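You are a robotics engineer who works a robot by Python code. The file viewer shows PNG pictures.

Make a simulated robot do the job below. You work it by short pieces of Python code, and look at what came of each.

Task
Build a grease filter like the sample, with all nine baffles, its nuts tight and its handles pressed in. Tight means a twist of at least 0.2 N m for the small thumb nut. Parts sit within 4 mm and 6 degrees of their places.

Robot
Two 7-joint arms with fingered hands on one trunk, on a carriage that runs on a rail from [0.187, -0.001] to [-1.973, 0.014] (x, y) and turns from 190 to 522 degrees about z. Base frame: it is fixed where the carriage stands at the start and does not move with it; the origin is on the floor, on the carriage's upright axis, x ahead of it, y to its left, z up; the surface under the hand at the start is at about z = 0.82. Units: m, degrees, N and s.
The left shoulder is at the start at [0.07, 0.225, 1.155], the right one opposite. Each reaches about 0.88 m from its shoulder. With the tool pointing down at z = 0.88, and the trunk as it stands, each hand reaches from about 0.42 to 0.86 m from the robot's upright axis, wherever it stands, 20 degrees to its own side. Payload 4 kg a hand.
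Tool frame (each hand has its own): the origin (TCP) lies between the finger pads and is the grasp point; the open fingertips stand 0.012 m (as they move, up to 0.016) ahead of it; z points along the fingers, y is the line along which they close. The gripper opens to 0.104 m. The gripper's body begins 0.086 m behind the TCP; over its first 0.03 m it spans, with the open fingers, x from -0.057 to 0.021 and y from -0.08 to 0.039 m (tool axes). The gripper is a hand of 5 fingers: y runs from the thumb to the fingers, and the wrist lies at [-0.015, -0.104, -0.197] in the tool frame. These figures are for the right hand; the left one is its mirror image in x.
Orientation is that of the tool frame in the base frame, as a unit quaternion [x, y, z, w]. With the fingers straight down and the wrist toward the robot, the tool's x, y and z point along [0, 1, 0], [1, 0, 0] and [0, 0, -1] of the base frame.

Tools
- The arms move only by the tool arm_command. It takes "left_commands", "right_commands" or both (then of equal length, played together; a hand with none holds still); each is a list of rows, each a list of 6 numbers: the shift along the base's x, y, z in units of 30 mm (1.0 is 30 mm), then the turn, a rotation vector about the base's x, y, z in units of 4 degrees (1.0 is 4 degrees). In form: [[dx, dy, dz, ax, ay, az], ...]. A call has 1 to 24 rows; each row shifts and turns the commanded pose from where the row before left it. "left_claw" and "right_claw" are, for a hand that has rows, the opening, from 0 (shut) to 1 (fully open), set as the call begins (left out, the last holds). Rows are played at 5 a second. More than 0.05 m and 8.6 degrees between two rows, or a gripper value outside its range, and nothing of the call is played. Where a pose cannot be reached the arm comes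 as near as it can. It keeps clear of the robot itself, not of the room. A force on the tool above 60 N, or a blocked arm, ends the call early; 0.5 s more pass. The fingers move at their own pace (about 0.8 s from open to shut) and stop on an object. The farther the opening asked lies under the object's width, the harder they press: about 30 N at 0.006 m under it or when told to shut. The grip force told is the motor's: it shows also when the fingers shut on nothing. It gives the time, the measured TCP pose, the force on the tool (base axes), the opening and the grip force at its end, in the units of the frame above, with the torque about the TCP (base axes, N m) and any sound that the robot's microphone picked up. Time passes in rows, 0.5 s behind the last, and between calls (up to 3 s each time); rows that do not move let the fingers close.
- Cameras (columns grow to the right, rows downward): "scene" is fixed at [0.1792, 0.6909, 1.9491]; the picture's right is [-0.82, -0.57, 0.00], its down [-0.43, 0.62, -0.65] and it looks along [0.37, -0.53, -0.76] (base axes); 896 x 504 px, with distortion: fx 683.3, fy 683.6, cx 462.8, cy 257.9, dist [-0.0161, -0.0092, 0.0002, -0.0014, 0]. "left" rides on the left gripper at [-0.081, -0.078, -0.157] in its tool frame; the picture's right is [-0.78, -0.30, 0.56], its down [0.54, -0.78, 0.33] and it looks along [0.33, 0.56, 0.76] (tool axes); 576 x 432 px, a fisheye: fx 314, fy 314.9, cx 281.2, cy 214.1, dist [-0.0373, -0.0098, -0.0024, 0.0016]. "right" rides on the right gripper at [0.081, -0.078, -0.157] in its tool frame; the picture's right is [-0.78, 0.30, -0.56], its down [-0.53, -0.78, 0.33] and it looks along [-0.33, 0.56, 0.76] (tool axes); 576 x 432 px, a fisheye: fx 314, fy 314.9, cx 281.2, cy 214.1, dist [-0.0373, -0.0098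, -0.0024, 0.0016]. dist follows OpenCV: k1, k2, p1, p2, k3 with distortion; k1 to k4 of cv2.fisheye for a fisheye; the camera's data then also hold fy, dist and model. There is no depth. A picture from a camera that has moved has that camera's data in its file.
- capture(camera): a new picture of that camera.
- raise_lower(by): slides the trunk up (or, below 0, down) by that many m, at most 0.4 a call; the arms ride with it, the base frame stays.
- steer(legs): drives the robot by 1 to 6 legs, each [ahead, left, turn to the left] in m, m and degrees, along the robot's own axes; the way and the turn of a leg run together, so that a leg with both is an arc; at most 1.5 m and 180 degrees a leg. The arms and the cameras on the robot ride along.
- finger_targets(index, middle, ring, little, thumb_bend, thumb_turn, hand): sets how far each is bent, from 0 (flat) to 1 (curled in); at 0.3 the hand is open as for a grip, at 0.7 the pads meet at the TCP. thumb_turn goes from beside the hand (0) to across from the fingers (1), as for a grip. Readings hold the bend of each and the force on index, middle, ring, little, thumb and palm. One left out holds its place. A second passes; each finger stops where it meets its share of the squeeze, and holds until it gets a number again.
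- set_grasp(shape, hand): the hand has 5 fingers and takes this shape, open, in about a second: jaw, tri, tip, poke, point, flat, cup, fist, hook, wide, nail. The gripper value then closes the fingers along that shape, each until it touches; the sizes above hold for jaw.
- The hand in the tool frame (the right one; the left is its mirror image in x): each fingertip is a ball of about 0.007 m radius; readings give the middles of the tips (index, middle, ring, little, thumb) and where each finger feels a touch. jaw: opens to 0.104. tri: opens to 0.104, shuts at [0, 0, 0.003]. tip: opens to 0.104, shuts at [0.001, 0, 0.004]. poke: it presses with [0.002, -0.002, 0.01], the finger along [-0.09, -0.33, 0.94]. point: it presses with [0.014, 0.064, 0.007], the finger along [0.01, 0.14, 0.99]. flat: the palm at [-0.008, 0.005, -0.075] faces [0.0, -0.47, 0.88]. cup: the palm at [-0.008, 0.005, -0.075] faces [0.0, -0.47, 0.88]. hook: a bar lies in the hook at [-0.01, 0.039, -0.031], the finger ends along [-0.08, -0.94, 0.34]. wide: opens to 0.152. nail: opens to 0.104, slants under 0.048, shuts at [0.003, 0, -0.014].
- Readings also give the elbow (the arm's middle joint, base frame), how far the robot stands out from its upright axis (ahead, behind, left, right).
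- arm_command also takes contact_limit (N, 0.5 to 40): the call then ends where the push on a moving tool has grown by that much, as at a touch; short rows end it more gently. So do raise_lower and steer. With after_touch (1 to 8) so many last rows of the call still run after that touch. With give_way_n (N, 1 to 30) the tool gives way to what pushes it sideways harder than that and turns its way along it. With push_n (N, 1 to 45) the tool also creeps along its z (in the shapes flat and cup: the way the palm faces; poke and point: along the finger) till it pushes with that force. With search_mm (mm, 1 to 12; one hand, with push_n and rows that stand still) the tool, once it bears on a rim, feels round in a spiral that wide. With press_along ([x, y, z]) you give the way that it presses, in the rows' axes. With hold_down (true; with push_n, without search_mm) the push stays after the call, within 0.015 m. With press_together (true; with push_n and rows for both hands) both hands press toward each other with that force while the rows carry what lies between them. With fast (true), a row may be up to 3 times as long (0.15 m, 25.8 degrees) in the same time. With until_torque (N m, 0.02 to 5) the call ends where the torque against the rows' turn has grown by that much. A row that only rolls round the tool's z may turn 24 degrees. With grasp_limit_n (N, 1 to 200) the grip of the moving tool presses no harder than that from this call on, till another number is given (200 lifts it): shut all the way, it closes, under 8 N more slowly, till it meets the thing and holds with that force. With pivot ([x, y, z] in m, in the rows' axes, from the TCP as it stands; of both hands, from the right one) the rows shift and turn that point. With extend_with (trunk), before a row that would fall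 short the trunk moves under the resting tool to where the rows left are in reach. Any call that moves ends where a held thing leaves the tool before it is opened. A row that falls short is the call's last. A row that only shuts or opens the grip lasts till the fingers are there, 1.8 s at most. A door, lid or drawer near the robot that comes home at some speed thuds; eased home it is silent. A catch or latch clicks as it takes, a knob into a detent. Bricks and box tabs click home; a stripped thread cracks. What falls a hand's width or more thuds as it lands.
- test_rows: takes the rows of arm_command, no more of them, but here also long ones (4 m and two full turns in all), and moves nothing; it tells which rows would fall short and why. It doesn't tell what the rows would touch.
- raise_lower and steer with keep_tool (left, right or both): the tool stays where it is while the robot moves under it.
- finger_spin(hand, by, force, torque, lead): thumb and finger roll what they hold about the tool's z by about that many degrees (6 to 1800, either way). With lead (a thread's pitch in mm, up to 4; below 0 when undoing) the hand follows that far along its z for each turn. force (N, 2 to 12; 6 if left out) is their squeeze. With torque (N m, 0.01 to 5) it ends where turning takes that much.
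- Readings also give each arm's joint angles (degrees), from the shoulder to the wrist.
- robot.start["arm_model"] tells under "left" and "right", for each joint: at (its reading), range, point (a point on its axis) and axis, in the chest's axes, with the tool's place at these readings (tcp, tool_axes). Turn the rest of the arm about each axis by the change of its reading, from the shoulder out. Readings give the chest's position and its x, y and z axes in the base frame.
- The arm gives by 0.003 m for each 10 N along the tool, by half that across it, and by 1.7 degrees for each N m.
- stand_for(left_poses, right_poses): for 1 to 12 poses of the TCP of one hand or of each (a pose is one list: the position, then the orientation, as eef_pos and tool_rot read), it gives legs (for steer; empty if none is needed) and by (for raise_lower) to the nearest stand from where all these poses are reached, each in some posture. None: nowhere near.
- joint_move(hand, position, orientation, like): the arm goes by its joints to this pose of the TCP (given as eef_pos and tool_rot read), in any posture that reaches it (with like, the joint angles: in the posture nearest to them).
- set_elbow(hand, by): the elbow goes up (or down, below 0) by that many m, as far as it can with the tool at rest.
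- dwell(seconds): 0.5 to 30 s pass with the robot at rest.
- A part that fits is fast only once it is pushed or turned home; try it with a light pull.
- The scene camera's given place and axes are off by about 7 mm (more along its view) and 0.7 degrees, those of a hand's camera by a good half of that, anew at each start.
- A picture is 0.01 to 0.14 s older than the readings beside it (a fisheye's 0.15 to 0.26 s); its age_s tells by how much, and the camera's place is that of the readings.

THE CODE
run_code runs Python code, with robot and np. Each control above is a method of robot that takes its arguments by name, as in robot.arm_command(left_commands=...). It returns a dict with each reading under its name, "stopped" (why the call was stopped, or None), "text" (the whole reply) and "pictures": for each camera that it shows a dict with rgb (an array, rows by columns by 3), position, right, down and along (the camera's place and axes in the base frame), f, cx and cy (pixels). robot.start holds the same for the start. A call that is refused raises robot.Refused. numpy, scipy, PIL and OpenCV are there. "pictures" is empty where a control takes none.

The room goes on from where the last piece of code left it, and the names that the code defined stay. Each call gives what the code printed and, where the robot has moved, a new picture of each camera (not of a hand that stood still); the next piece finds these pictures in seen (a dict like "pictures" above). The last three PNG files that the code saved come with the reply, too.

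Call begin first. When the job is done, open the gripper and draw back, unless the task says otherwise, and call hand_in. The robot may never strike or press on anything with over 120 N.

Request:
begin()

```text
The code runs in /workdir/runs/start0.
time: 0.0
left_eef_pos: [0.5794, 0.1966, 1.0506]
left_tool_rot: [0.706, 0.708, -0.001, -0.002]
left_wrist_force: [-0.3, 0.9, -0.1]
left_wrist_torque: [-0.03, -0.03, -0.02]
left_gripper_width: 0.1035
left_finger_force: 0.0
left_shape: jaw
left_bend: [0.3, 0.3, 0.3, 0.3, 0.3, 0.97]
left_finger forces: [0.0, 0.0, 0.0, 0.1, 0.0, 0.1]
left_fingertips: [[-0.0056, 0.0579, 0.0027], [0.0103, 0.0591, 0.004], [0.0288, 0.0604, 0.0003], [0.043, 0.0559, -0.019], [0.0003, -0.0591, 0.0018]]
left_joint angles: [58.8, 29.1, -28.5, 109.1, 38.2, -111.7, 36.6]
left_elbow: [0.3351, 0.3813, 1.0113]
right_eef_pos: [0.5179, -0.343, 1.14]
right_tool_rot: [0.707, 0.707, 0.0, 0.0]
right_wrist_force: [0.3, 0.6, -0.3]
right_wrist_torque: [0.02, 0.01, -0.04]
right_gripper_width: 0.1036
right_finger_force: 0.1
right_shape: jaw
right_bend: [0.3, 0.3, 0.3, 0.3, 0.3, 0.97]
right_finger forces: [0.1, 0.0, 0.1, 0.1, 0.1, 0.1]
right_fingertips: [[0.0057, 0.0582, 0.002], [-0.0107, 0.0591, 0.0036], [-0.0287, 0.0595, 0.0001], [-0.0431, 0.0568, -0.019], [0.0002, -0.059, 0.0018]]
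right_joint angles: [75.4, 63.3, -36.8, 110.4, -108.0, 101.3, -144.9]
right_elbow: [0.2325, -0.5244, 1.1317]
trunk travel left (down, up): [-0.65, 0.29]
robot x, y, heading: [0.0001, 0.0013, 0.1]
stands out: [0.656, 2.194, 0.459, 0.602]
chest position: [0.0001, 0.0001, 1.1551]
chest axes: [[1.0, 0.0, 0.0], [0.0, 1.0, 0.0], [0.0, 0.0, 1.0]]
at 0 s; pictures: scene, right, left
```

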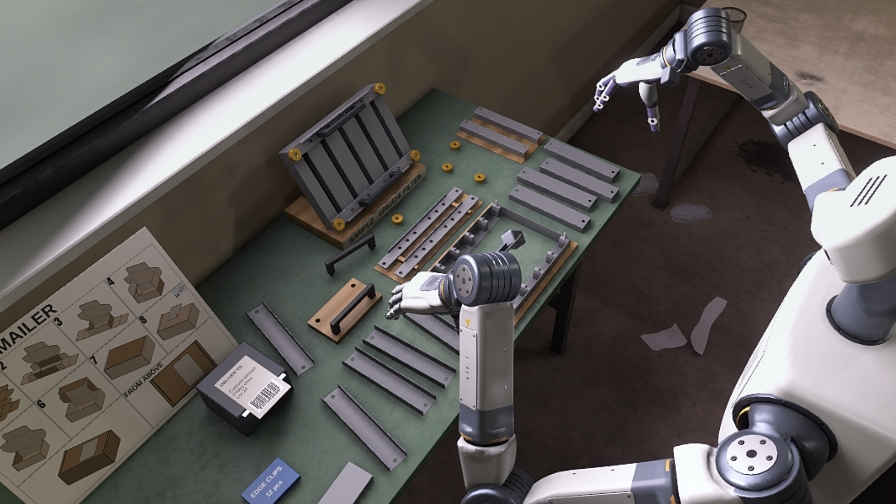

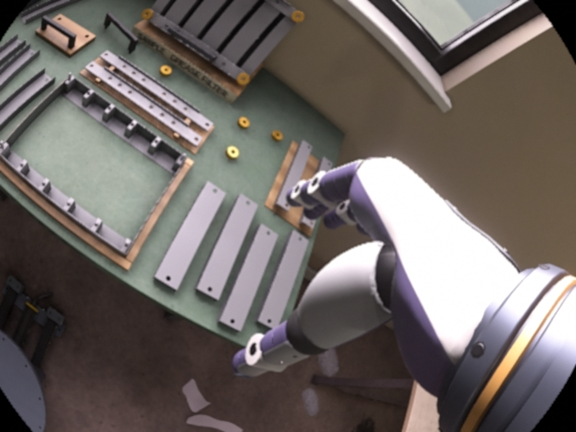

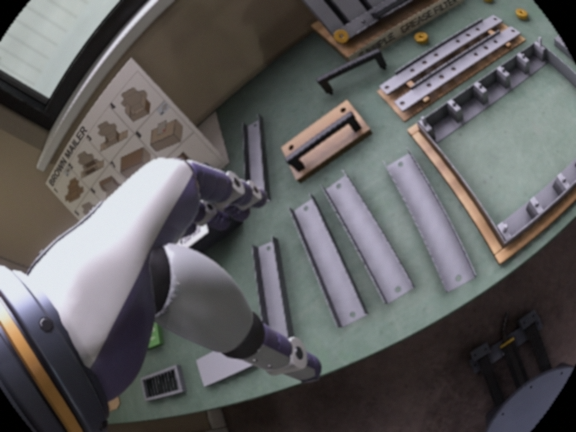

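```python
import time, cv2
from PIL import Image
print(robot.start.keys())
for k,v in robot.start['pictures'].items():
    print(k,{a:(b if a!='rgb' else b.shape) for a,b in v.items()})
print(robot.start['arm_model'])
im=robot.start['pictures']['scene']['rgb']
Image.fromarray(im[60:290,260:460]).resize((1000,1150),Image.LANCZOS).save('a.png')
Image.fromarray(im[150:350,350:600]).resize((1250,1000),Image.LANCZOS).save('b.png')
```

```text
dict_keys(['stopped', 'text', 'time', 'left_eef_pos', 'left_tool_rot', 'left_wrist_force', 'left_wrist_torque', 'left_gripper_width', 'left_finger_force', 'left_shape', 'left_bend', 'left_finger forces', 'left_fingertips', 'left_joint angles', 'left_elbow', 'right_eef_pos', 'right_tool_rot', 'right_wrist_force', 'right_wrist_torque', 'right_gripper_width', 'right_finger_force', 'right_shape', 'right_bend', 'right_finger forces', 'right_fingertips', 'right_joint angles', 'right_elbow', 'trunk travel left (down, up)', 'robot x, y, heading', 'stands out', 'chest position', 'chest axes', 'pictures', 'arm_model'])
scene {'position': array([0.1792, 0.6909, 1.9491]), 'right': array([-0.8222, -0.5691,  0.    ]), 'down': array([-0.4323,  0.6246, -0.6503]), 'along': array([ 0.3701, -0.5347, -0.7596]), 'f': 683.3, 'cx': 462.8, 'cy': 257.9, 'fy': 683.6, 'dist': array([-0.0161, -0.0092,  0.0002, -0.0014,  0.    ]), 'model': 'radial', 'age_s': 0.097, 'rgb': (504, 896, 3)}
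right {'position': array([ 0.4394, -0.2612,  1.2957]), 'right': array([ 0.2947, -0.7765,  0.557 ]), 'down': array([-0.7781, -0.5334, -0.3318]), 'along': array([ 0.5547, -0.3356, -0.7614]), 'f': 314.0, 'cx': 281.2, 'cy': 214.1, 'fy': 314.9, 'dist': array([-0.0373, -0.0098, -0.0024,  0.0016]), 'model': 'fisheye', 'age_s': 0.218, 'rgb': (432, 576, 3)}
left {'position': array([0.4997, 0.1159, 1.2083]), 'right': array([-0.2953, -0.775 , -0.5586]), 'down': array([-0.7774,  0.5349, -0.3311]), 'along': array([ 0.5554,  0.3365, -0.7605]), 'f': 314.0, 'cx': 281.2, 'cy': 214.1, 'fy': 314.9, 'dist': array([-0.0373, -0.0098, -0.0024,  0.0016]), 'model': 'fisheye', 'age_s': 0.229, 'rgb': (432, 576, 3)}
{'left': {'at': [58.8, 29.13, -28.53, 109.06, 38.19, -111.72, 36.59], 'range': [[-66.0, 170.0], [-23.0, 147.0], [-147.0, 147.0], [2.0, 144.0], [-164.0, 164.0], [-115.0, 115.0], [-172.0, 172.0]], 'point': [[0.07, 0.155, 0.0], [0.07, 0.225, 0.0], [0.1462, 0.2746, -0.0462], [0.3371, 0.3821, -0.1412], [0.3938, 0.332, -0.0695], [0.4752, 0.2116, 0.0925], [0.5083, 0.2116, 0.0485]], 'axis': [[0.0, -1.0, 0.0], [0.518, 0.0, 0.8554], [-0.7472, -0.4867, 0.4525], [0.1183, -0.7675, -0.6301], [-0.3742, 0.5533, -0.7442], [-0.4756, -0.8034, -0.3582], [-0.6011, -0.0004, 0.7992]], 'slides': [False, False, False, False, False, False, False], 'tcp': [0.5795, 0.1966, -0.1048], 'tool_axes': [[-0.001, 1.0, -0.0002], [1.0, 0.001, -0.0009], [-0.0009, -0.0002, -1.0]]}, 'right': {'at': [75.42, 63.28, -36.85, 110.38, -108.02, 101.29, -144.88], 'range': [[-66.0, 170.0], [-23.0, 147.0], [-147.0, 147.0], [2.0, 144.0], [-164.0, 164.0], [-115.0, 115.0], [-172.0, 172.0]], 'point': [[0.07, -0.155, 0.0], [0.07, -0.225, 0.0], [0.1144, -0.3161, -0.0115], [0.2324, -0.5233, -0.0257], [0.2991, -0.4804, 0.0421], [0.4129, -0.3577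, 0.1812], [0.446, -0.3577, 0.1372]], 'axis': [[0.0, -1.0, 0.0], [-0.2516, 0.0, -0.9678], [0.4352, -0.8932, -0.1132], [-0.5409, -0.3599, 0.7602], [0.5231, 0.5638, 0.6391], [-0.4591, 0.8182, -0.3461], [0.6018, -0.0002, -0.7987]], 'slides': [False, False, False, False, False, False, False], 'tcp': [0.5174, -0.3428, -0.0161], 'tool_axes': [[0.0005, 1.0, 0.0001], [1.0, -0.0005, 0.0], [0.0, 0.0001, -1.0]]}}
at 0 s; pictures: a.png, b.png
```

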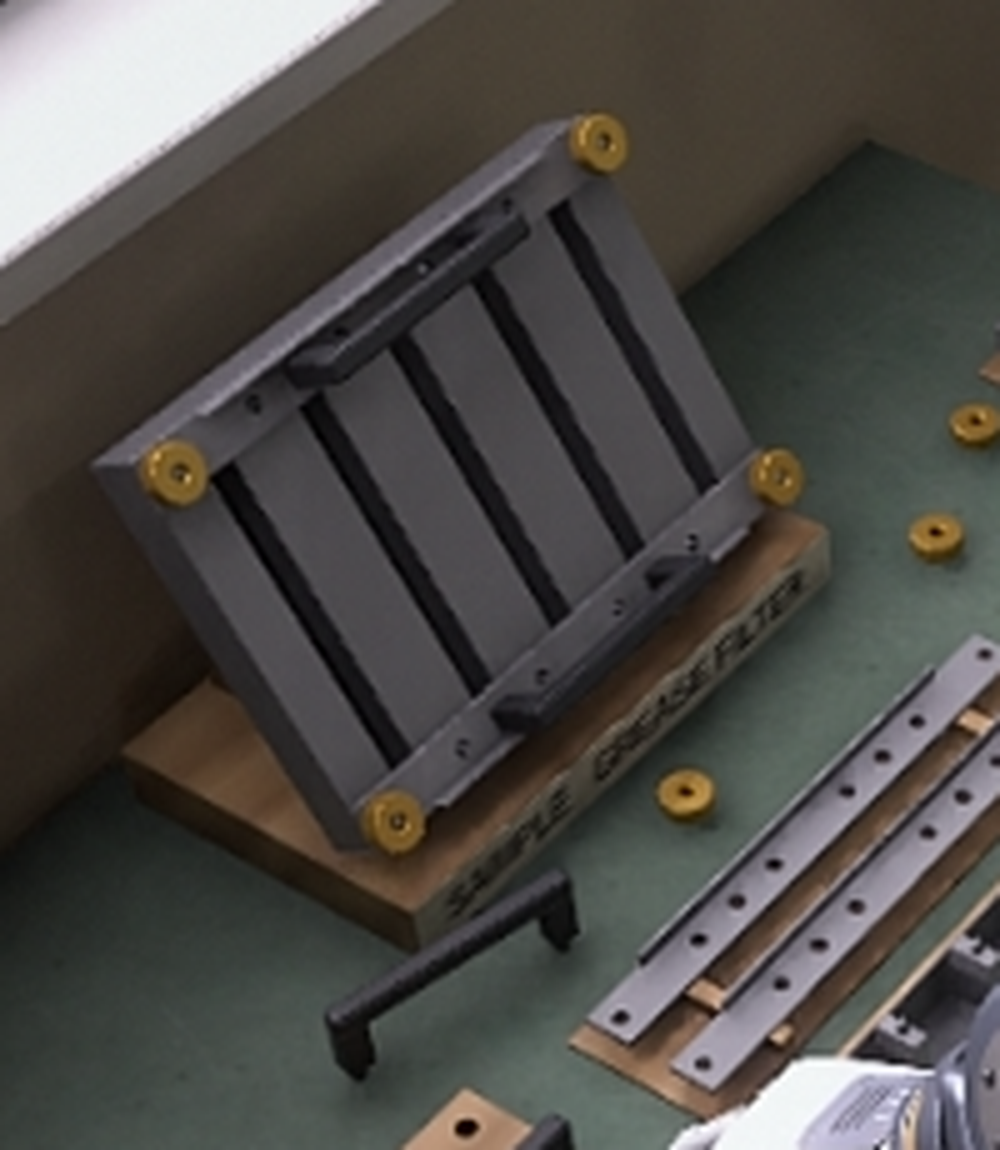

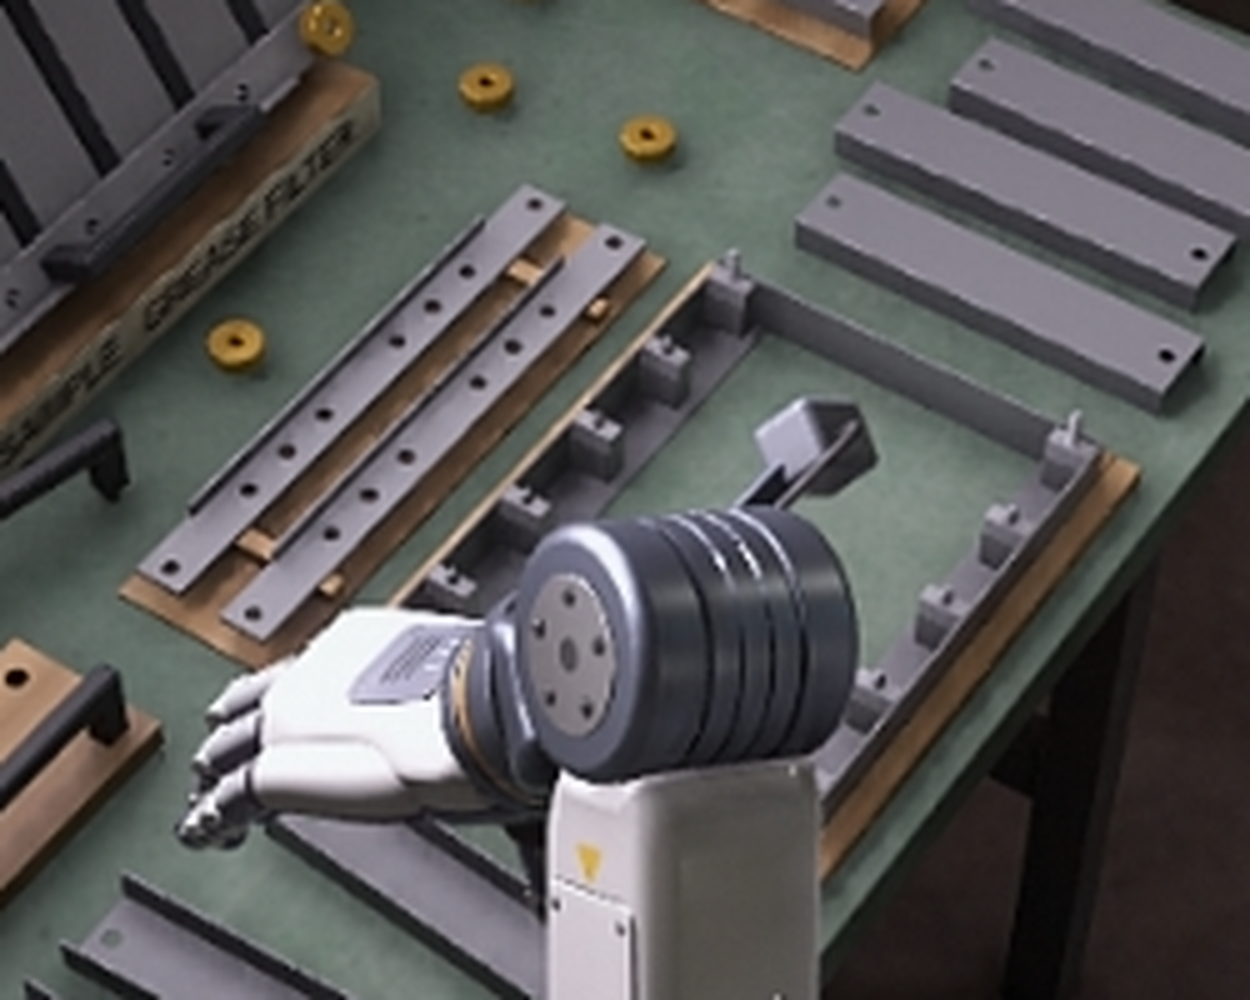

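```python
lib = r'''
import numpy as np, cv2, time, pickle
from PIL import Image, ImageDraw
from scipy.spatial.transform import Rotation as Rot
def camR(p):
    R=np.array([p['right'],p['down'],p['along']],float)
    U,S,Vt=np.linalg.svd(R); return U@Vt
def proj(p,P):
    P=np.asarray(P,float); sh=P.shape[:-1]
    Q=(P.reshape(-1,3)-p['position'])@camR(p).T
    d=p['dist']
    if p['model']=='fisheye':
        r=np.hypot(Q[:,0],Q[:,1])+1e-12; th=np.arctan2(r,Q[:,2])
        td=th*(1+d[0]*th**2+d[1]*th**4+d[2]*th**6+d[3]*th**8)
        x=Q[:,0]/r*td; y=Q[:,1]/r*td
    else:
        a=Q[:,0]/Q[:,2]; b=Q[:,1]/Q[:,2]; r2=a*a+b*b
        k=1+d[0]*r2+d[1]*r2**2+d[4]*r2**3
        x=a*k+2*d[2]*a*b+d[3]*(r2+2*a*a); y=b*k+d[2]*(r2+2*b*b)+2*d[3]*a*b
    return np.stack([p['f']*x+p['cx'],p['fy']*y+p['cy']],-1).reshape(sh+(2,))
def ray(p,uv):
    uv=np.asarray(uv,float); sh=uv.shape[:-1]; uv=uv.reshape(-1,2)
    x=(uv[:,0]-p['cx'])/p['f']; y=(uv[:,1]-p['cy'])/p['fy']; d=p['dist']
    if p['model']=='fisheye':
        td=np.hypot(x,y)+1e-12; th=td.copy()
        for i in range(30): th=td/(1+d[0]*th**2+d[1]*th**4+d[2]*th**6+d[3]*th**8)
        v=np.stack([x/td*np.sin(th),y/td*np.sin(th),np.cos(th)],-1)
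    else:
        a,b=x.copy(),y.copy()
        for i in range(20):
            r2=a*a+b*b; k=1+d[0]*r2+d[1]*r2**2+d[4]*r2**3
            a,b=(x-2*d[2]*a*b-d[3]*(r2+2*a*a))/k,(y-d[2]*(r2+2*b*b)-2*d[3]*a*b)/k
        v=np.stack([a,b,np.ones_like(a)],-1); v/=np.linalg.norm(v,axis=1)[:,None]
    return (v@camR(p)).reshape(sh+(3,))
def onz(p,uv,z):
    v=ray(p,uv); t=(z-p['position'][2])/v[...,2]
    return p['position']+v*t[...,None]
def tri(obs):
    A=np.zeros((3,3)); b=np.zeros(3)
    for p,uv in obs:
        v=ray(p,uv); M=np.eye(3)-np.outer(v,v); A+=M; b+=M@p['position']
    X=np.linalg.solve(A,b)
    return X,[np.round(proj(p,X)-uv,1) for p,uv in obs]
def ortho(p,xr,yr,z,res=0.0005,grid=0.05,name=None,gain=1.0):
    """top-down view: up is +x, left is +y"""
    xs=np.arange(xr[1],xr[0],-res); ys=np.arange(yr[1],yr[0],-res)
    X,Y=np.meshgrid(xs,ys,indexing='ij')
    uv=proj(p,np.stack([X,Y,np.full_like(X,z)],-1)).astype(np.float32)
    im=cv2.remap(np.ascontiguousarray(p['rgb']),uv[...,0],uv[...,1],cv2.INTER_CUBIC)
    im=np.clip(im*gain,0,255).astype(np.uint8)
    I=Image.fromarray(im)
    if grid:
        D=ImageDraw.Draw(I)
        gx=np.arange(np.ceil(xr[0]/grid-1e-6),np.floor(xr[1]/grid+1e-6)+1)*grid
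        gy=np.arange(np.ceil(yr[0]/grid-1e-6),np.floor(yr[1]/grid+1e-6)+1)*grid
        for x in gx:
            r=(xr[1]-x)/res; D.text((2,r-5),'%.3f'%x,fill=(255,255,0))
            for y in gy:
                c=(yr[1]-y)/res; D.line([c-3,r,c+3,r],fill=(255,60,60)); D.line([c,r-3,c,r+3],fill=(255,60,60))
        for y in gy:
            c=(yr[1]-y)/res; D.text((c-14,2),'%.3f'%y,fill=(255,255,0))
    if name: I.save(name)
    return I
def zoom(p,box,k,name=None,gain=1.0,marks=None,tick=20):
    x0,y0,x1,y1=[int(v) for v in box]
    im=Image.fromarray(np.clip(p['rgb']*gain,0,255).astype(np.uint8)).crop((x0,y0,x1,y1)).resize((int((x1-x0)*k),int((y1-y0)*k)),Image.BICUBIC)
    D=ImageDraw.Draw(im)
    if tick:
        for u in range((x0//tick+1)*tick,x1,tick):
            c=(u-x0+.5)*k; D.line([c,0,c,6],fill=(255,255,0)); D.text((c-8,7),str(u),fill=(255,255,0))
        for v in range((y0//tick+1)*tick,y1,tick):
            r=(v-y0+.5)*k; D.line([0,r,6,r],fill=(255,255,0)); D.text((8,r-5),str(v),fill=(255,255,0))
    if marks is not None:
        for m in marks:
            u,v=(proj(p,m) if len(m)==3 else m); c=(u-x0+.5)*k; r=(v-y0+.5)*k
            D.line([c-4,r,c+4,r],fill=(255,0,0)); D.line([c,r-4,c,r+4],fill=(255,0,0))
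    if name: im.save(name)
    return im
def sheet(ims,name,cols=2):
    w=max(i.width for i in ims); h=max(i.height for i in ims); rows=(len(ims)+cols-1)//cols
    S=Image.new('RGB',(w*cols,h*rows))
    for k,i in enumerate(ims): S.paste(i,((k%cols)*w,(k//cols)*h))
    S.save(name)
'''
open('lib.py','w').write(lib); exec(lib)
S0=robot.start['pictures']
ortho(S0['scene'],(0.3,1.0),(-0.55,0.65),0.82,0.001,0.1,'a.png',1.3)
ortho(S0['right'],(0.3,0.85),(-0.5,0.2),0.82,0.0007,0.05,'b.png',1.1)
ortho(S0['left'],(0.3,0.85),(-0.2,0.5),0.82,0.0007,0.05,'c.png',1.1)
```

```text
at 0 s; pictures: a.png, b.png, c.png
```

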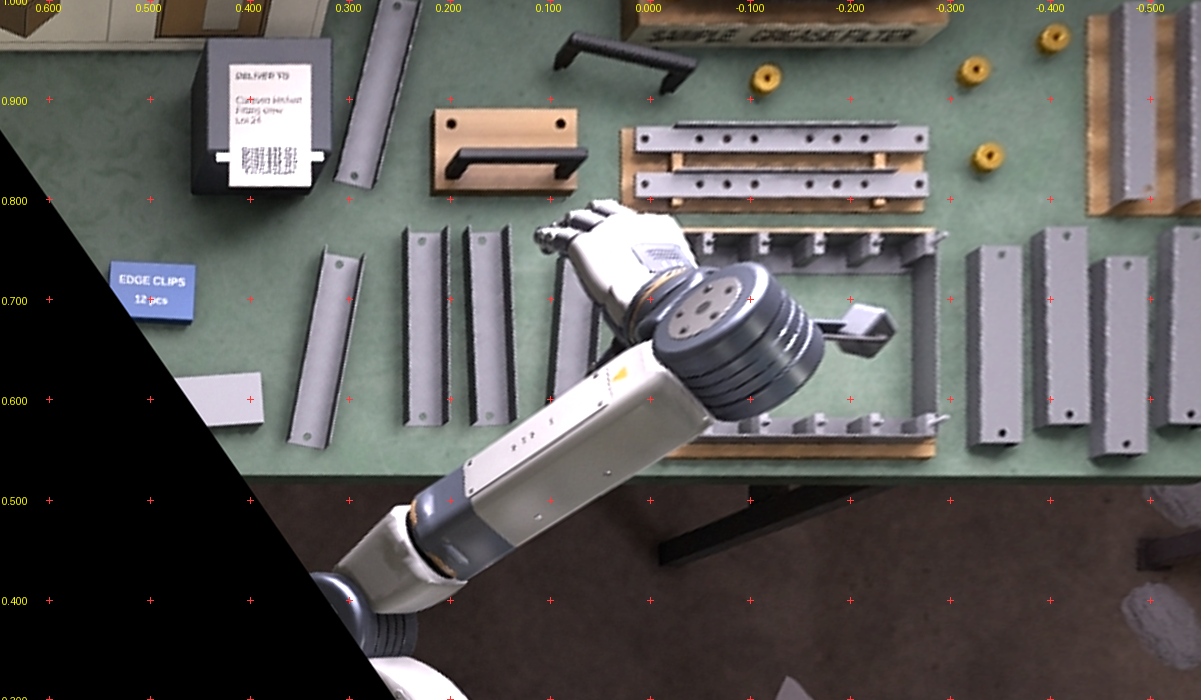

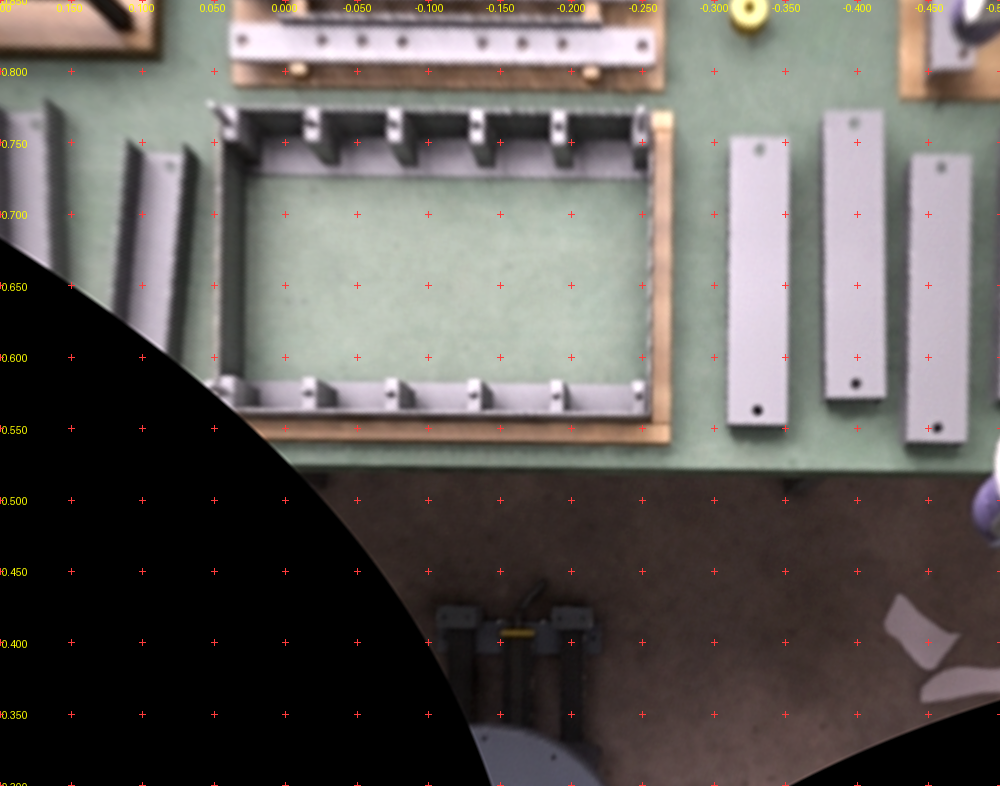

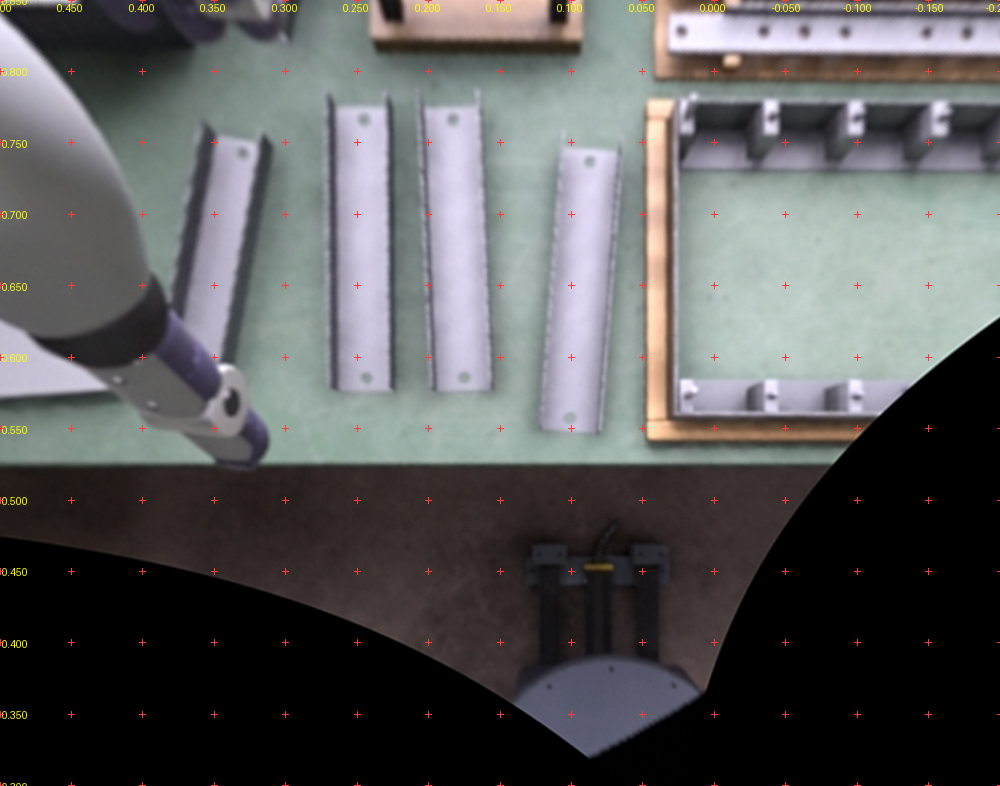

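```python
lib2 = r'''
R0=np.array([[0,1,0],[1,0,0],[0,0,-1.]])
def RZ(a): return Rot.from_euler('z',a,degrees=True).as_matrix()
def RX(a): return Rot.from_euler('x',a,degrees=True).as_matrix()
def RY(a): return Rot.from_euler('y',a,degrees=True).as_matrix()
def ori(yaw,pitch=0,roll=0):
    """pitch>0: fingers swing away from wrist side (forward); roll about the hand's forward axis"""
    return RZ(yaw)@RY(-pitch)@RX(roll)@R0
def upd(r):
    for k,v in r.items():
        if k!='pictures': ST[k]=v
    return r
def pos(h): return np.array(ST[h+'_eef_pos'],float)
def rot(h): return Rot.from_quat(ST[h+'_tool_rot']).as_matrix()
def F(h): return np.array(ST[h+'_wrist_force'],float)
def rows_to(p0,Ra,p1,Rb,step=0.03,astep=7.0,n=None):
    d=np.array(p1,float)-p0; rv=np.degrees(Rot.from_matrix(Rb@Ra.T).as_rotvec())
    if n is None: n=max(1,int(np.ceil(np.linalg.norm(d)/step-1e-9)),int(np.ceil(np.linalg.norm(rv)/astep-1e-9)))
    return [list(d/n/0.03)+list(rv/n/4)]*n
def cmd(h,rows,claw=None,**kw):
    a={h+'_commands':[[float(v) for v in r] for r in rows]}
    if claw is not None: a[h+'_claw']=float(claw)
    r=upd(robot.arm_command(**a,**kw))
    if r['stopped']: print('  STOP:',r['stopped'])
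    for l in r['text'].split('\n'):
        if ':' in l and l.split(':')[0] in r and 'sound' not in l: continue
        if l.strip() and not l.startswith('at '): print('  TXT:',l)
    return r
def go(h,p=None,R=None,step=0.03,astep=7.0,claw=None,**kw):
    p=pos(h) if p is None else np.array(p,float); R=rot(h) if R is None else R
    rows=rows_to(pos(h),rot(h),p,R,step,astep)
    for i in range(0,len(rows),24):
        r=cmd(h,rows[i:i+24],claw,**kw); claw=None
        if r['stopped']: break
    return r
def rel(h,d,step=0.03,claw=None,**kw):
    d=np.array(d,float); n=max(1,int(np.ceil(np.linalg.norm(d)/step-1e-9)))
    rows=[list(d/n/0.03)+[0,0,0]]*n
    for i in range(0,len(rows),24):
        r=cmd(h,rows[i:i+24],claw,**kw); claw=None
        if r['stopped']: break
    return r
def still(h,n=3,claw=None,**kw): return cmd(h,[[0]*6]*n,claw,**kw)
def ypr(h):
    M=rot(h)@R0.T; e=Rot.from_matrix(M).as_euler('ZYX',degrees=True); return np.round([e[0],-e[1],e[2]],1)
def st(h,full=False):
    print(h,'pos',np.round(pos(h),4),'ypr',ypr(h),'F',ST[h+'_wrist_force'],'T',ST[h+'_wrist_torque'],'w',ST[h+'_gripper_width'],'gf',ST[h+'_finger_force'],'ff',ST[h+'_finger forces'])
    if full: print('   j',ST[h+'_joint angles'],'elbow',ST[h+'_elbow'],'chest',ST['chest position'],'\n   tips',ST[h+'_fingertips'],ST[h+'_bend'])
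def cap(c,tag=None):
    r=robot.capture(camera=c); upd(r); p=dict(r['pictures'][c]); p['cam']=c
    if c!='scene': p['tp']=pos(c); p['tR']=rot(c); p['tips']=np.array(ST[c+'_fingertips'])
    p['raw']={k:np.array(p[k]) for k in('position','right','down','along')}
    fix(p); PICS.append(p); p['id']=len(PICS)-1
    if tag: TAG[tag]=p
    return p
def fix(p):
    c=p['cam']; raw=p['raw']
    if c in CAL:
        dp,dr=CAL[c]; Rr=camR(raw)
        p['position']=raw['position']+Rr.T@dp
        Rn=Rot.from_rotvec(dr).as_matrix()@Rr
        p['right'],p['down'],p['along']=Rn
    return p
def test(h,p,R):
    rows=rows_to(pos(h),rot(h),p,R,n=12)
    r=robot.test_rows(**{h+'_commands':[[float(v) for v in x] for x in rows]}); return r['text']
'''
open('lib2.py','w').write(lib2); exec(lib2)
ST={}; PICS=[]; TAG={}; CAL={}
upd(robot.start)
r=robot.capture(camera='right'); print(r.keys()); print(r['text'])
print(test('right',[0.70,-0.2,0.98],ori(0)))
print(test('right',[0.66,-0.1,0.86],ori(90)))
print(test('left',[0.66,-0.1,0.86],ori(-90)))
print(test('left',[0.66,0.3,0.86],ori(-90)))
print(test('right',[0.66,-0.5,0.86],ori(90)))
print(test('right',[0.9,-0.5,0.86],ori(90)))
```

```text
dict_keys(['stopped', 'text', 'taken', 'pictures'])
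taken
every row is in reach
right fingertips at the last pose, as now bent (base frame): [[0.758, -0.194, 0.976], [0.759, -0.211, 0.975], [0.759, -0.228, 0.979], [0.757, -0.243, 0.998], [0.641, -0.2, 0.977]]
right hand would fall short: row 5, 6, 7, 8, 9, 10, 11, 12 (row 5: joint 7 at its end (1 is at the shoulder); short by 0.016 m and 3.0 degrees; another posture of the arm reaches the last pose; with extend_with the robot looks for a place from which the rows are in reach)
right fingertips at the last pose, as now bent (base frame): [[0.653, -0.042, 0.856], [0.67, -0.041, 0.855], [0.687, -0.041, 0.859], [0.702, -0.043, 0.878], [0.659, -0.159, 0.857]]
every row is in reach
left fingertips at the last pose, as now bent (base frame): [[0.654, -0.158, 0.857], [0.671, -0.159, 0.856], [0.688, -0.16, 0.859], [0.703, -0.157, 0.878], [0.66, -0.041, 0.857]]
every row is in reach
left fingertips at the last pose, as now bent (base frame): [[0.654, 0.242, 0.857], [0.671, 0.241, 0.856], [0.688, 0.24, 0.859], [0.703, 0.243, 0.878], [0.66, 0.359, 0.857]]
right hand would fall short: row 3, 4, 5, 6, 7, 8, 9, 10, 11, 12 (row 3: joint 7 at its end (1 is at the shoulder); short by 0.011 m and 3.0 degrees; no clear posture reaches the last pose from here; it does with the tool turned by [-21.0, -21.0, 0.0] degrees about the base axes; with extend_with the robot looks for a place from which the rows are in reach)
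right fingertips at the last pose, as now bent (base frame): [[0.653, -0.442, 0.856], [0.67, -0.441, 0.855], [0.687, -0.441, 0.859], [0.702, -0.443, 0.878], [0.659, -0.559, 0.857]]
right hand would fall short: row 3, 4, 5, 6, 7, 8, 9, 10, 11, 12 (row 3: joint 7 at its end (1 is at the shoulder); short by 0.027 m and 5.0 degrees; no clear posture reaches the last pose from here; with extend_with the robot looks for a place from which the rows are in reach)
right fingertips at the last pose, as now bent (base frame): [[0.893, -0.442, 0.856], [0.91, -0.441, 0.855], [0.927, -0.441, 0.859], [0.942, -0.443, 0.878], [0.899, -0.559, 0.857]]
at 0 s; pictures: scene
```

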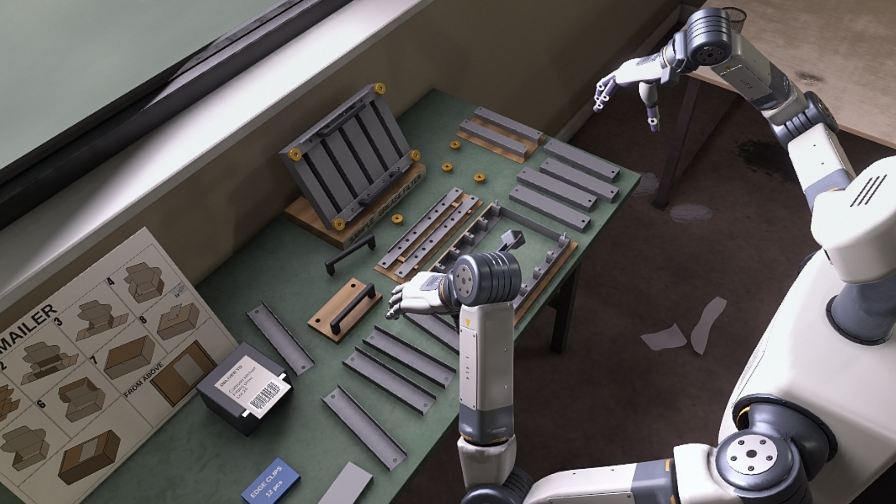

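```python
lib3 = r'''
from scipy.optimize import least_squares
AM=robot.start['arm_model']
def _rod(a,t):
    K=np.array([[0,-a[2],a[1]],[a[2],0,-a[0]],[-a[1],a[0],0]]); return np.eye(3)+np.sin(t)*K+(1-np.cos(t))*K@K
def fk(h,q,full=False):
    m=AM[h]; R=np.eye(3); t=np.zeros(3); pts=[]; axs=[]
    for i in range(7):
        a=np.array(m['axis'][i]); a=a/np.linalg.norm(a); c=np.array(m['point'][i])
        pts.append(R@c+t); axs.append(R@a)
        Ri=_rod(a,np.radians(q[i]-m['at'][i])); t=t+R@(c-Ri@c); R=R@Ri
    p=R@np.array(m['tcp'])+t; Rt=R@np.array(m['tool_axes']).T
    return (p,Rt,np.array(pts),np.array(axs)) if full else (p,Rt)
def ik(h,p,R,chest,head=0,q0=None,it=80):
    m=AM[h]; lo,hi=np.array(m['range']).T
    Rc=RZ(head); pl=Rc.T@(np.array(p)-chest); Rl=Rc.T@R
    q=np.array(q0 if q0 is not None else NOM[h],float); mid=(lo+hi)/2; half=(hi-lo)/2
    for k in range(it):
        a,Ra,pts,axs=fk(h,q,True)
        e=np.r_[pl-a,0.25*Rot.from_matrix(Rl@Ra.T).as_rotvec()]
        J=np.vstack([np.cross(axs,a-pts).T,0.25*axs.T])
        Jp=J.T@np.linalg.inv(J@J.T+2e-4*np.eye(6))
        u=(q-mid)/half; g=-u**7*0.25*(1 if k<it-12 else 0)
        dq=Jp@e+(np.eye(7)-np.linalg.pinv(J)@J)@g
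        dq*=min(1,0.3/(np.abs(dq).max()+1e-9))
        q=np.clip(q+np.degrees(dq),lo,hi)
    a,Ra,pts,axs=fk(h,q,True)
    err=np.linalg.norm(np.r_[pl-a,0.25*Rot.from_matrix(Rl@Ra.T).as_rotvec()])
    return q,err,np.min(np.minimum(q-lo,hi-q)),Rc@pts[3]+chest
NOM={'left':[58.8,29.1,-28.5,90,38,-90,36],'right':[58.8,29.1,-28.5,90,38,-90,36]}
'''
open('lib3.py','w').write(lib3); exec(lib3)
for h in('left','right'):
    print(fk(h,ST[h+'_joint angles']))
for ch in ([0,0,1.155],[0,0,1.3],[0.12,0,1.155],[0.12,0,1.3],[0.18,0,1.25]):
    print('chest',ch)
    for h,p,y in [('left',[0.66,-0.1,0.85],-90),('left',[0.66,-0.22,0.85],-90),('left',[0.66,0.32,0.85],-90),('left',[0.9,0.28,0.85],-100),('left',[0.66,-0.5,0.85],-90),('right',[0.66,-0.5,0.85],90),('right',[0.66,-0.1,0.85],90),('right',[0.9,-0.5,0.85],90),('right',[0.95,-0.4,0.85],0),('right',[0.57,-0.12,0.87],0)]:
        q,e,m,el=ik(h,p,ori(y),np.array(ch))
        print('  ',h,p,y,np.round(q),'err %.3f m %.0f'%(e,m),np.round(el,2))
```

```text
(array([ 0.57945392,  0.19623527, -0.10451247]), array([[-2.33247571e-04,  1.00000088e+00,  7.40036966e-05],
       [ 9.99999869e-01,  2.33510387e-04, -1.11591016e-03],
       [-1.11682750e-03,  7.39431996e-05, -9.99999800e-01]]))
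(array([ 0.5172328 , -0.34288828, -0.01597722]), array([[ 2.29797243e-04,  1.00000008e+00,  2.16426995e-04],
       [ 1.00000010e+00, -2.29817860e-04,  9.52257247e-05],
       [ 9.52754707e-05,  2.16455132e-04, -9.99999977e-01]]))
chest [0, 0, 1.155]
   left [0.66, -0.1, 0.85] -90 [ 74.  -9. -63.  25.  90. -70. -66.] err 0.000 m 14 [0.39 0.15 1.07]
   left [0.66, -0.22, 0.85] -90 [ 73. -18. -59.  19.  81. -63. -60.] err 0.057 m 5 [0.38 0.1  1.07]
   left [0.66, 0.32, 0.85] -90 [ 71.  31. -56.  31.  98. -91. -94.] err 0.000 m 24 [0.36 0.39 1.07]
   left [0.9, 0.28, 0.85] -100 [  76.   15.  -38.   19.   68.  -88. -104.] err 0.189 m 17 [0.39 0.3  1.09]
   left [0.66, -0.5, 0.85] -90 [ 74. -23. -79.   7.  91. -41. -48.] err 0.373 m 0 [0.36 0.07 1.08]
   right [0.66, -0.5, 0.85] 90 [  72.   37.  -32.   19.   73. -102. -113.] err 0.055 m 13 [ 0.34 -0.42  1.08]
   right [0.66, -0.1, 0.85] 90 [ 67.  19. -56.  50.  91. -79. -68.] err 0.000 m 36 [ 0.38 -0.32  1.04]
   right [0.9, -0.5, 0.85] 90 [  76.   29.  -33.   19.   64.  -91. -110.] err 0.232 m 17 [ 0.37 -0.38  1.1 ]
   right [0.95, -0.4, 0.85] 0 [ 73.  21. -67.  21.  67. -39.  -1.] err 0.145 m 19 [ 0.38 -0.33  1.07]
   right [0.57, -0.12, 0.87] 0 [ 58.  37. -66. 109.  34. -85.  63.] err 0.000 m 30 [ 0.32 -0.41  1.01]
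chest [0, 0, 1.3]
   left [0.66, -0.1, 0.85] -90 [ 66. -18. -54.   2.  85. -59. -87.] err 0.031 m 0 [0.36 0.1  1.18]
   left [0.66, -0.22, 0.85] -90 [ 59. -17. -63.  19.  79. -52. -67.] err 0.092 m 6 [0.35 0.11 1.14]
   left [0.66, 0.32, 0.85] -90 [  59.   23.  -39.   20.   82.  -83. -107.] err 0.023 m 18 [0.35 0.35 1.15]
   left [0.9, 0.28, 0.85] -100 [  65.   14.  -40.   19.   70.  -78. -109.] err 0.218 m 17 [0.38 0.3  1.18]
   left [0.66, -0.5, 0.85] -90 [ 56. -17. -85.  19.  77. -41. -39.] err 0.400 m 6 [0.34 0.1  1.12]
   right [0.66, -0.5, 0.85] 90 [  59.   35.  -30.   19.   74.  -91. -119.] err 0.085 m 17 [ 0.32 -0.41  1.17]
   right [0.66, -0.1, 0.85] 90 [ 60.   6. -47.  22.  83. -72. -91.] err 0.000 m 20 [ 0.37 -0.25  1.14]
   right [0.9, -0.5, 0.85] 90 [  65.   27.  -33.   19.   68.  -81. -114.] err 0.259 m 17 [ 0.36 -0.37  1.19]
   right [0.95, -0.4, 0.85] 0 [ 64.   8. -68.   2.  96. -26. -31.] err 0.220 m 0 [ 0.38 -0.25  1.16]
   right [0.57, -0.12, 0.87] 0 [ 31.  26. -50.  97.  12. -73.  50.] err 0.000 m 42 [ 0.24 -0.36  1.04]
chest [0.12, 0, 1.155]
   left [0.66, -0.1, 0.85] -90 [ 62.  10. -66.  76.  78. -68. -34.] err 0.000 m 33 [0.49 0.26 1.  ]
   left [0.66, -0.22, 0.85] -90 [ 70.  -8. -77.  56.  85. -60. -34.] err 0.000 m 15 [0.51 0.16 1.05]
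   left [0.66, 0.32, 0.85] -90 [ 53.  55. -51.  79. 104. -83. -75.] err 0.000 m 32 [0.36 0.49 1.04]
   left [0.9, 0.28, 0.85] -100 [  82.   12.  -40.    2.   73.  -91. -113.] err 0.089 m 0 [0.52 0.29 1.12]
   left [0.66, -0.5, 0.85] -90 [ 72. -23. -74.  20.  77. -53. -31.] err 0.327 m 0 [0.48 0.07 1.07]
   right [0.66, -0.5, 0.85] 90 [  65.   57.  -61.   45.  111.  -95. -105.] err 0.000 m 20 [ 0.37 -0.5   1.08]
   right [0.66, -0.1, 0.85] 90 [ 56.  36. -57.  89.  89. -74. -48.] err 0.000 m 41 [ 0.43 -0.41  1.  ]
   right [0.9, -0.5, 0.85] 90 [  83.   28.  -34.    2.   65.  -94. -119.] err 0.140 m 0 [ 0.49 -0.38  1.13]
   right [0.95, -0.4, 0.85] 0 [ 73.  24. -53.  21.  61. -48.  -8.] err 0.031 m 19 [ 0.5  -0.35  1.07]
   right [0.57, -0.12, 0.87] 0 [ 64.  45. -82. 133.  33. -91.  83.] err 0.000 m 11 [ 0.42 -0.45  1.05]
chest [0.12, 0, 1.3]
   left [0.66, -0.1, 0.85] -90 [ 50.   5. -66.  61.  74. -59. -50.] err 0.000 m 28 [0.46 0.23 1.09]
   left [0.66, -0.22, 0.85] -90 [ 59. -16. -78.  33.  86. -50. -54.] err 0.000 m 7 [0.47 0.11 1.14]
   left [0.66, 0.32, 0.85] -90 [ 39.  44. -43.  64.  94. -78. -90.] err 0.000 m 37 [0.36 0.45 1.11]
   left [0.9, 0.28, 0.85] -100 [  70.   11.  -40.    2.   74.  -81. -119.] err 0.119 m 0 [0.51 0.28 1.2 ]
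   left [0.66, -0.5, 0.85] -90 [ 56. -23. -89.  21.  77. -40. -33.] err 0.318 m 0 [0.45 0.08 1.13]
   right [0.66, -0.5, 0.85] 90 [  59.   36.  -30.    7.   77.  -93. -130.] err 0.003 m 5 [ 0.44 -0.42  1.17]
   right [0.66, -0.1, 0.85] 90 [ 41.  28. -52.  75.  80. -68. -63.] err 0.000 m 47 [ 0.4  -0.37  1.08]
   right [0.9, -0.5, 0.85] 90 [  71.   26.  -33.    2.   69.  -84. -125.] err 0.168 m 0 [ 0.49 -0.36  1.21]
   right [0.95, -0.4, 0.85] 0 [ 64.  15. -69.   2.  93. -31. -26.] err 0.085 m 0 [ 0.49 -0.29  1.16]
   right [0.57, -0.12, 0.87] 0 [ 17.  33. -51. 119.   3. -81.  57.] err 0.000 m 25 [ 0.29 -0.4   1.02]
chest [0.18, 0, 1.25]
   left [0.66, -0.1, 0.85] -90 [ 48.  12. -66.  83.  67. -63. -33.] err 0.000 m 35 [0.51 0.28 1.03]
   left [0.66, -0.22, 0.85] -90 [ 57.  -6. -78.  64.  71. -54. -29.] err 0.000 m 17 [0.53 0.17 1.07]
   left [0.66, 0.32, 0.85] -90 [ 30.  56. -38.  86.  97. -76. -79.] err 0.000 m 39 [0.37 0.5  1.08]
   left [0.9, 0.28, 0.85] -100 [  66.   18.  -41.   19.   78.  -88. -109.] err 0.060 m 17 [0.56 0.32 1.13]
   left [0.66, -0.5, 0.85] -90 [ 63. -23. -75.   2.  78. -44. -45.] err 0.463 m 0 [0.53 0.07 1.12]
   right [0.66, -0.5, 0.85] 90 [  39.   60.  -42.   55.  107.  -88. -108.] err 0.000 m 27 [ 0.38 -0.51  1.12]
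   right [0.66, -0.1, 0.85] 90 [ 39.  37. -53.  96.  79. -69. -50.] err 0.000 m 46 [ 0.43 -0.42  1.04]
   right [0.9, -0.5, 0.85] 90 [  72.   29.  -33.    4.   70.  -89. -123.] err 0.108 m 2 [ 0.54 -0.38  1.17]
   right [0.95, -0.4, 0.85] 0 [ 63.  22. -31.  20.  48. -44. -16.] err 0.000 m 18 [ 0.54 -0.34  1.12]
   right [0.57, -0.12, 0.87] 0 [ 16.  37. -54. 134.   3. -92.  62.] err 0.000 m 10 [ 0.34 -0.42  0.98]
at 0 s; pictures: none, as the robot has not moved
```

```python
q,e,m,el=ik('right',[0.52,-0.34,1.10],ori(20),np.array(ST['chest position']))
print(q,e,m)
r=upd(robot.joint_move(hand='right',position=[0.52,-0.34,1.10],orientation=list(Rot.from_matrix(ori(20)).as_quat()),like=list(q)))
print(r['stopped']); st('right',1)
r=upd(robot.steer(legs=[[0.15,0,0]])); print(r['text'])
```

```text
[ 78.83350333  71.91214746 -50.76442687 108.60502061  85.96040339
 -82.53823999  15.11375369] 2.637530380891945e-16 32.46176000849756
None
right pos [ 0.5204 -0.3399  1.0994] ypr [20.2  0.2 -0. ] F [-0.2, -0.7, 0.5] T [0.0, 0.01, -0.01] w 0.1038 gf 0.2 ff [0.1, 0.0, 0.0, 0.0, 0.0, 0.0]
   j [81.8, 72.3, -53.6, 108.3, 86.9, -82.0, 14.9] elbow [0.1919, -0.5449, 1.1446] chest [-0.0003, -0.0, 1.1503] 
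   tips [[0.0057, 0.0582, 0.002], [-0.0107, 0.0591, 0.0036], [-0.0287, 0.0595, 0.0001], [-0.0431, 0.0568, -0.019], [0.0002, -0.059, 0.0018]] [0.3, 0.3, 0.3, 0.3, 0.3, 0.97]
time: 7.8
left_eef_pos: [0.7283, 0.1955, 1.0494]
left_tool_rot: [0.706, 0.708, 0.0, -0.001]
left_wrist_force: [-0.3, -0.2, 0.9]
left_wrist_torque: [-0.01, -0.03, 0.0]
left_gripper_width: 0.1035
left_finger_force: 0.1
left_shape: jaw
left_bend: [0.3, 0.3, 0.3, 0.3, 0.3, 0.97]
left_finger forces: [0.0, 0.0, 0.0, 0.0, 0.0, 0.0]
left_fingertips: [[-0.0056, 0.0579, 0.0027], [0.0103, 0.0591, 0.004], [0.0288, 0.0604, 0.0003], [0.043, 0.0559, -0.019], [0.0003, -0.0591, 0.0018]]
left_joint angles: [59.4, 28.9, -28.4, 108.8, 38.4, -112.2, 36.5]
left_elbow: [0.4877, 0.3796, 1.0117]
right_eef_pos: [0.669, -0.3423, 1.1006]
right_tool_rot: [0.572, 0.82, 0.001, 0.001]
right_wrist_force: [0.0, 0.3, -0.1]
right_wrist_torque: [0.02, 0.03, 0.01]
right_gripper_width: 0.1038
right_finger_force: 0.0
right_shape: jaw
right_bend: [0.3, 0.3, 0.3, 0.3, 0.3, 0.97]
right_finger forces: [0.0, 0.1, 0.0, 0.0, 0.0, 0.1]
right_fingertips: [[0.0057, 0.0582, 0.002], [-0.0107, 0.0591, 0.0036], [-0.0287, 0.0595, 0.0001], [-0.0431, 0.0568, -0.019], [0.0002, -0.059, 0.0018]]
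right_joint angles: [81.8, 72.3, -53.7, 108.3, 86.9, -82.0, 14.9]
right_elbow: [0.3386, -0.5471, 1.1473]
trunk travel left (down, up): [-0.646, 0.294]
robot x, y, heading: [0.1487, -0.0023, 0.2]
stands out: [0.655, 2.343, 0.458, 0.617]
chest position: [0.1492, -0.0004, 1.1506]
chest axes: [[1.0, 0.0, 0.0007], [0.0, 1.0, 0.0], [-0.0007, 0.0, 1.0]]
at 8 s; pictures: scene, right, left
```

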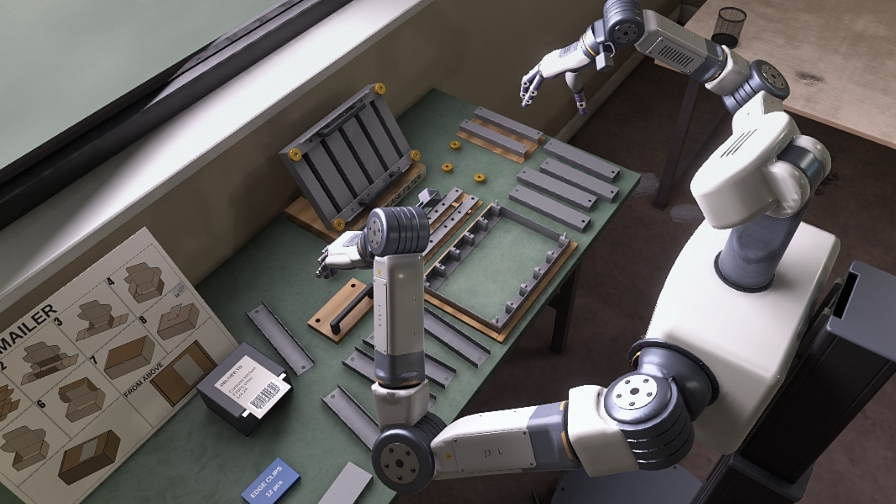

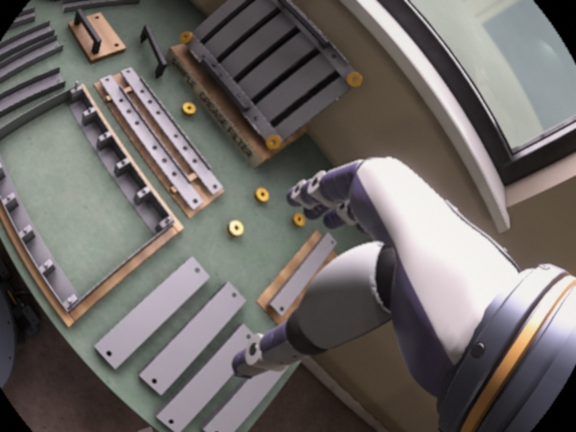

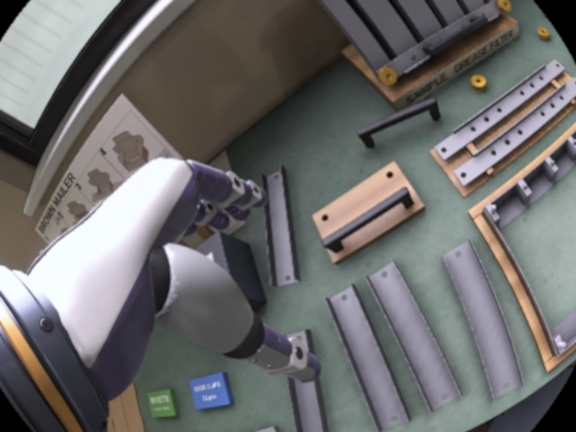

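```python
cap('left','L0'); cap('right','R0')
go('left',[0.66,0.40,1.02],ori(-40)); still('left',2); cap('left','L1'); st('left')
poses=[([0.72,-0.25,0.95],(0,0,0)),([0.80,-0.22,0.95],(-20,0,0)),([0.72,-0.12,0.95],(30,0,0)),([0.72,-0.12,0.95],(85,0,0)),([0.68,-0.28,0.96],(60,0,15)),([0.84,-0.24,1.0],(20,30,0))]
for i,(p,o) in enumerate(poses):
    t=test('right',p,ori(*o)).split('\n')[0]
    if 'every row' not in t: print(i,t); continue
    go('right',p,ori(*o)); still('right',2); cap('right','R%d'%(i+1)); st('right')
sheet([Image.fromarray(TAG[k]['rgb']) for k in TAG if k[0]=='R' and k!='R0'],'a.png',3)
```

```text
left pos [0.6617 0.4014 1.0208] ypr [-39.8  -0.1   0.2] F [-1.0, 0.0, 0.2] T [0.0, 0.01, -0.01] w 0.1035 gf 0.0 ff [0.1, 0.0, 0.0, 0.0, 0.0, 0.0]
right pos [ 0.7183 -0.2486  0.9466] ypr [ 0.  -0.2  0.2] F [0.6, 0.1, 0.0] T [0.0, 0.0, 0.0] w 0.1038 gf 0.1 ff [0.1, 0.0, 0.0, 0.0, 0.0, 0.0]
right pos [ 0.8001 -0.2196  0.952 ] ypr [-20.1   0.2  -0.4] F [0.3, -0.1, 0.4] T [0.02, 0.03, 0.03] w 0.1038 gf 0.1 ff [0.1, 0.0, 0.1, 0.0, 0.0, 0.1]
right pos [ 0.7212 -0.1221  0.9514] ypr [30.2 -0.   0.3] F [0.9, 0.3, 0.0] T [0.0, -0.03, 0.0] w 0.1038 gf 0.0 ff [0.0, 0.0, 0.0, 0.0, 0.0, 0.0]
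right pos [ 0.7201 -0.1188  0.9486] ypr [85.1  0.1 -0.2] F [0.2, -0.4, 0.3] T [0.0, 0.01, 0.01] w 0.1038 gf 0.0 ff [0.1, 0.1, 0.0, 0.0, 0.0, 0.0]
right pos [ 0.6803 -0.2807  0.9613] ypr [59.7 -0.2 15.3] F [-0.1, 0.4, -0.7] T [0.02, -0.02, 0.01] w 0.1038 gf 0.1 ff [0.0, 0.0, 0.0, 0.0, 0.0, 0.1]
right pos [ 0.8406 -0.239   0.9986] ypr [20.2 30.   0. ] F [-1.5, -0.8, 0.1] T [0.03, 0.01, 0.03] w 0.1038 gf 0.1 ff [0.0, 0.0, 0.1, 0.0, 0.0, 0.0]
at 25 s; pictures: scene, right, left, a.png
```

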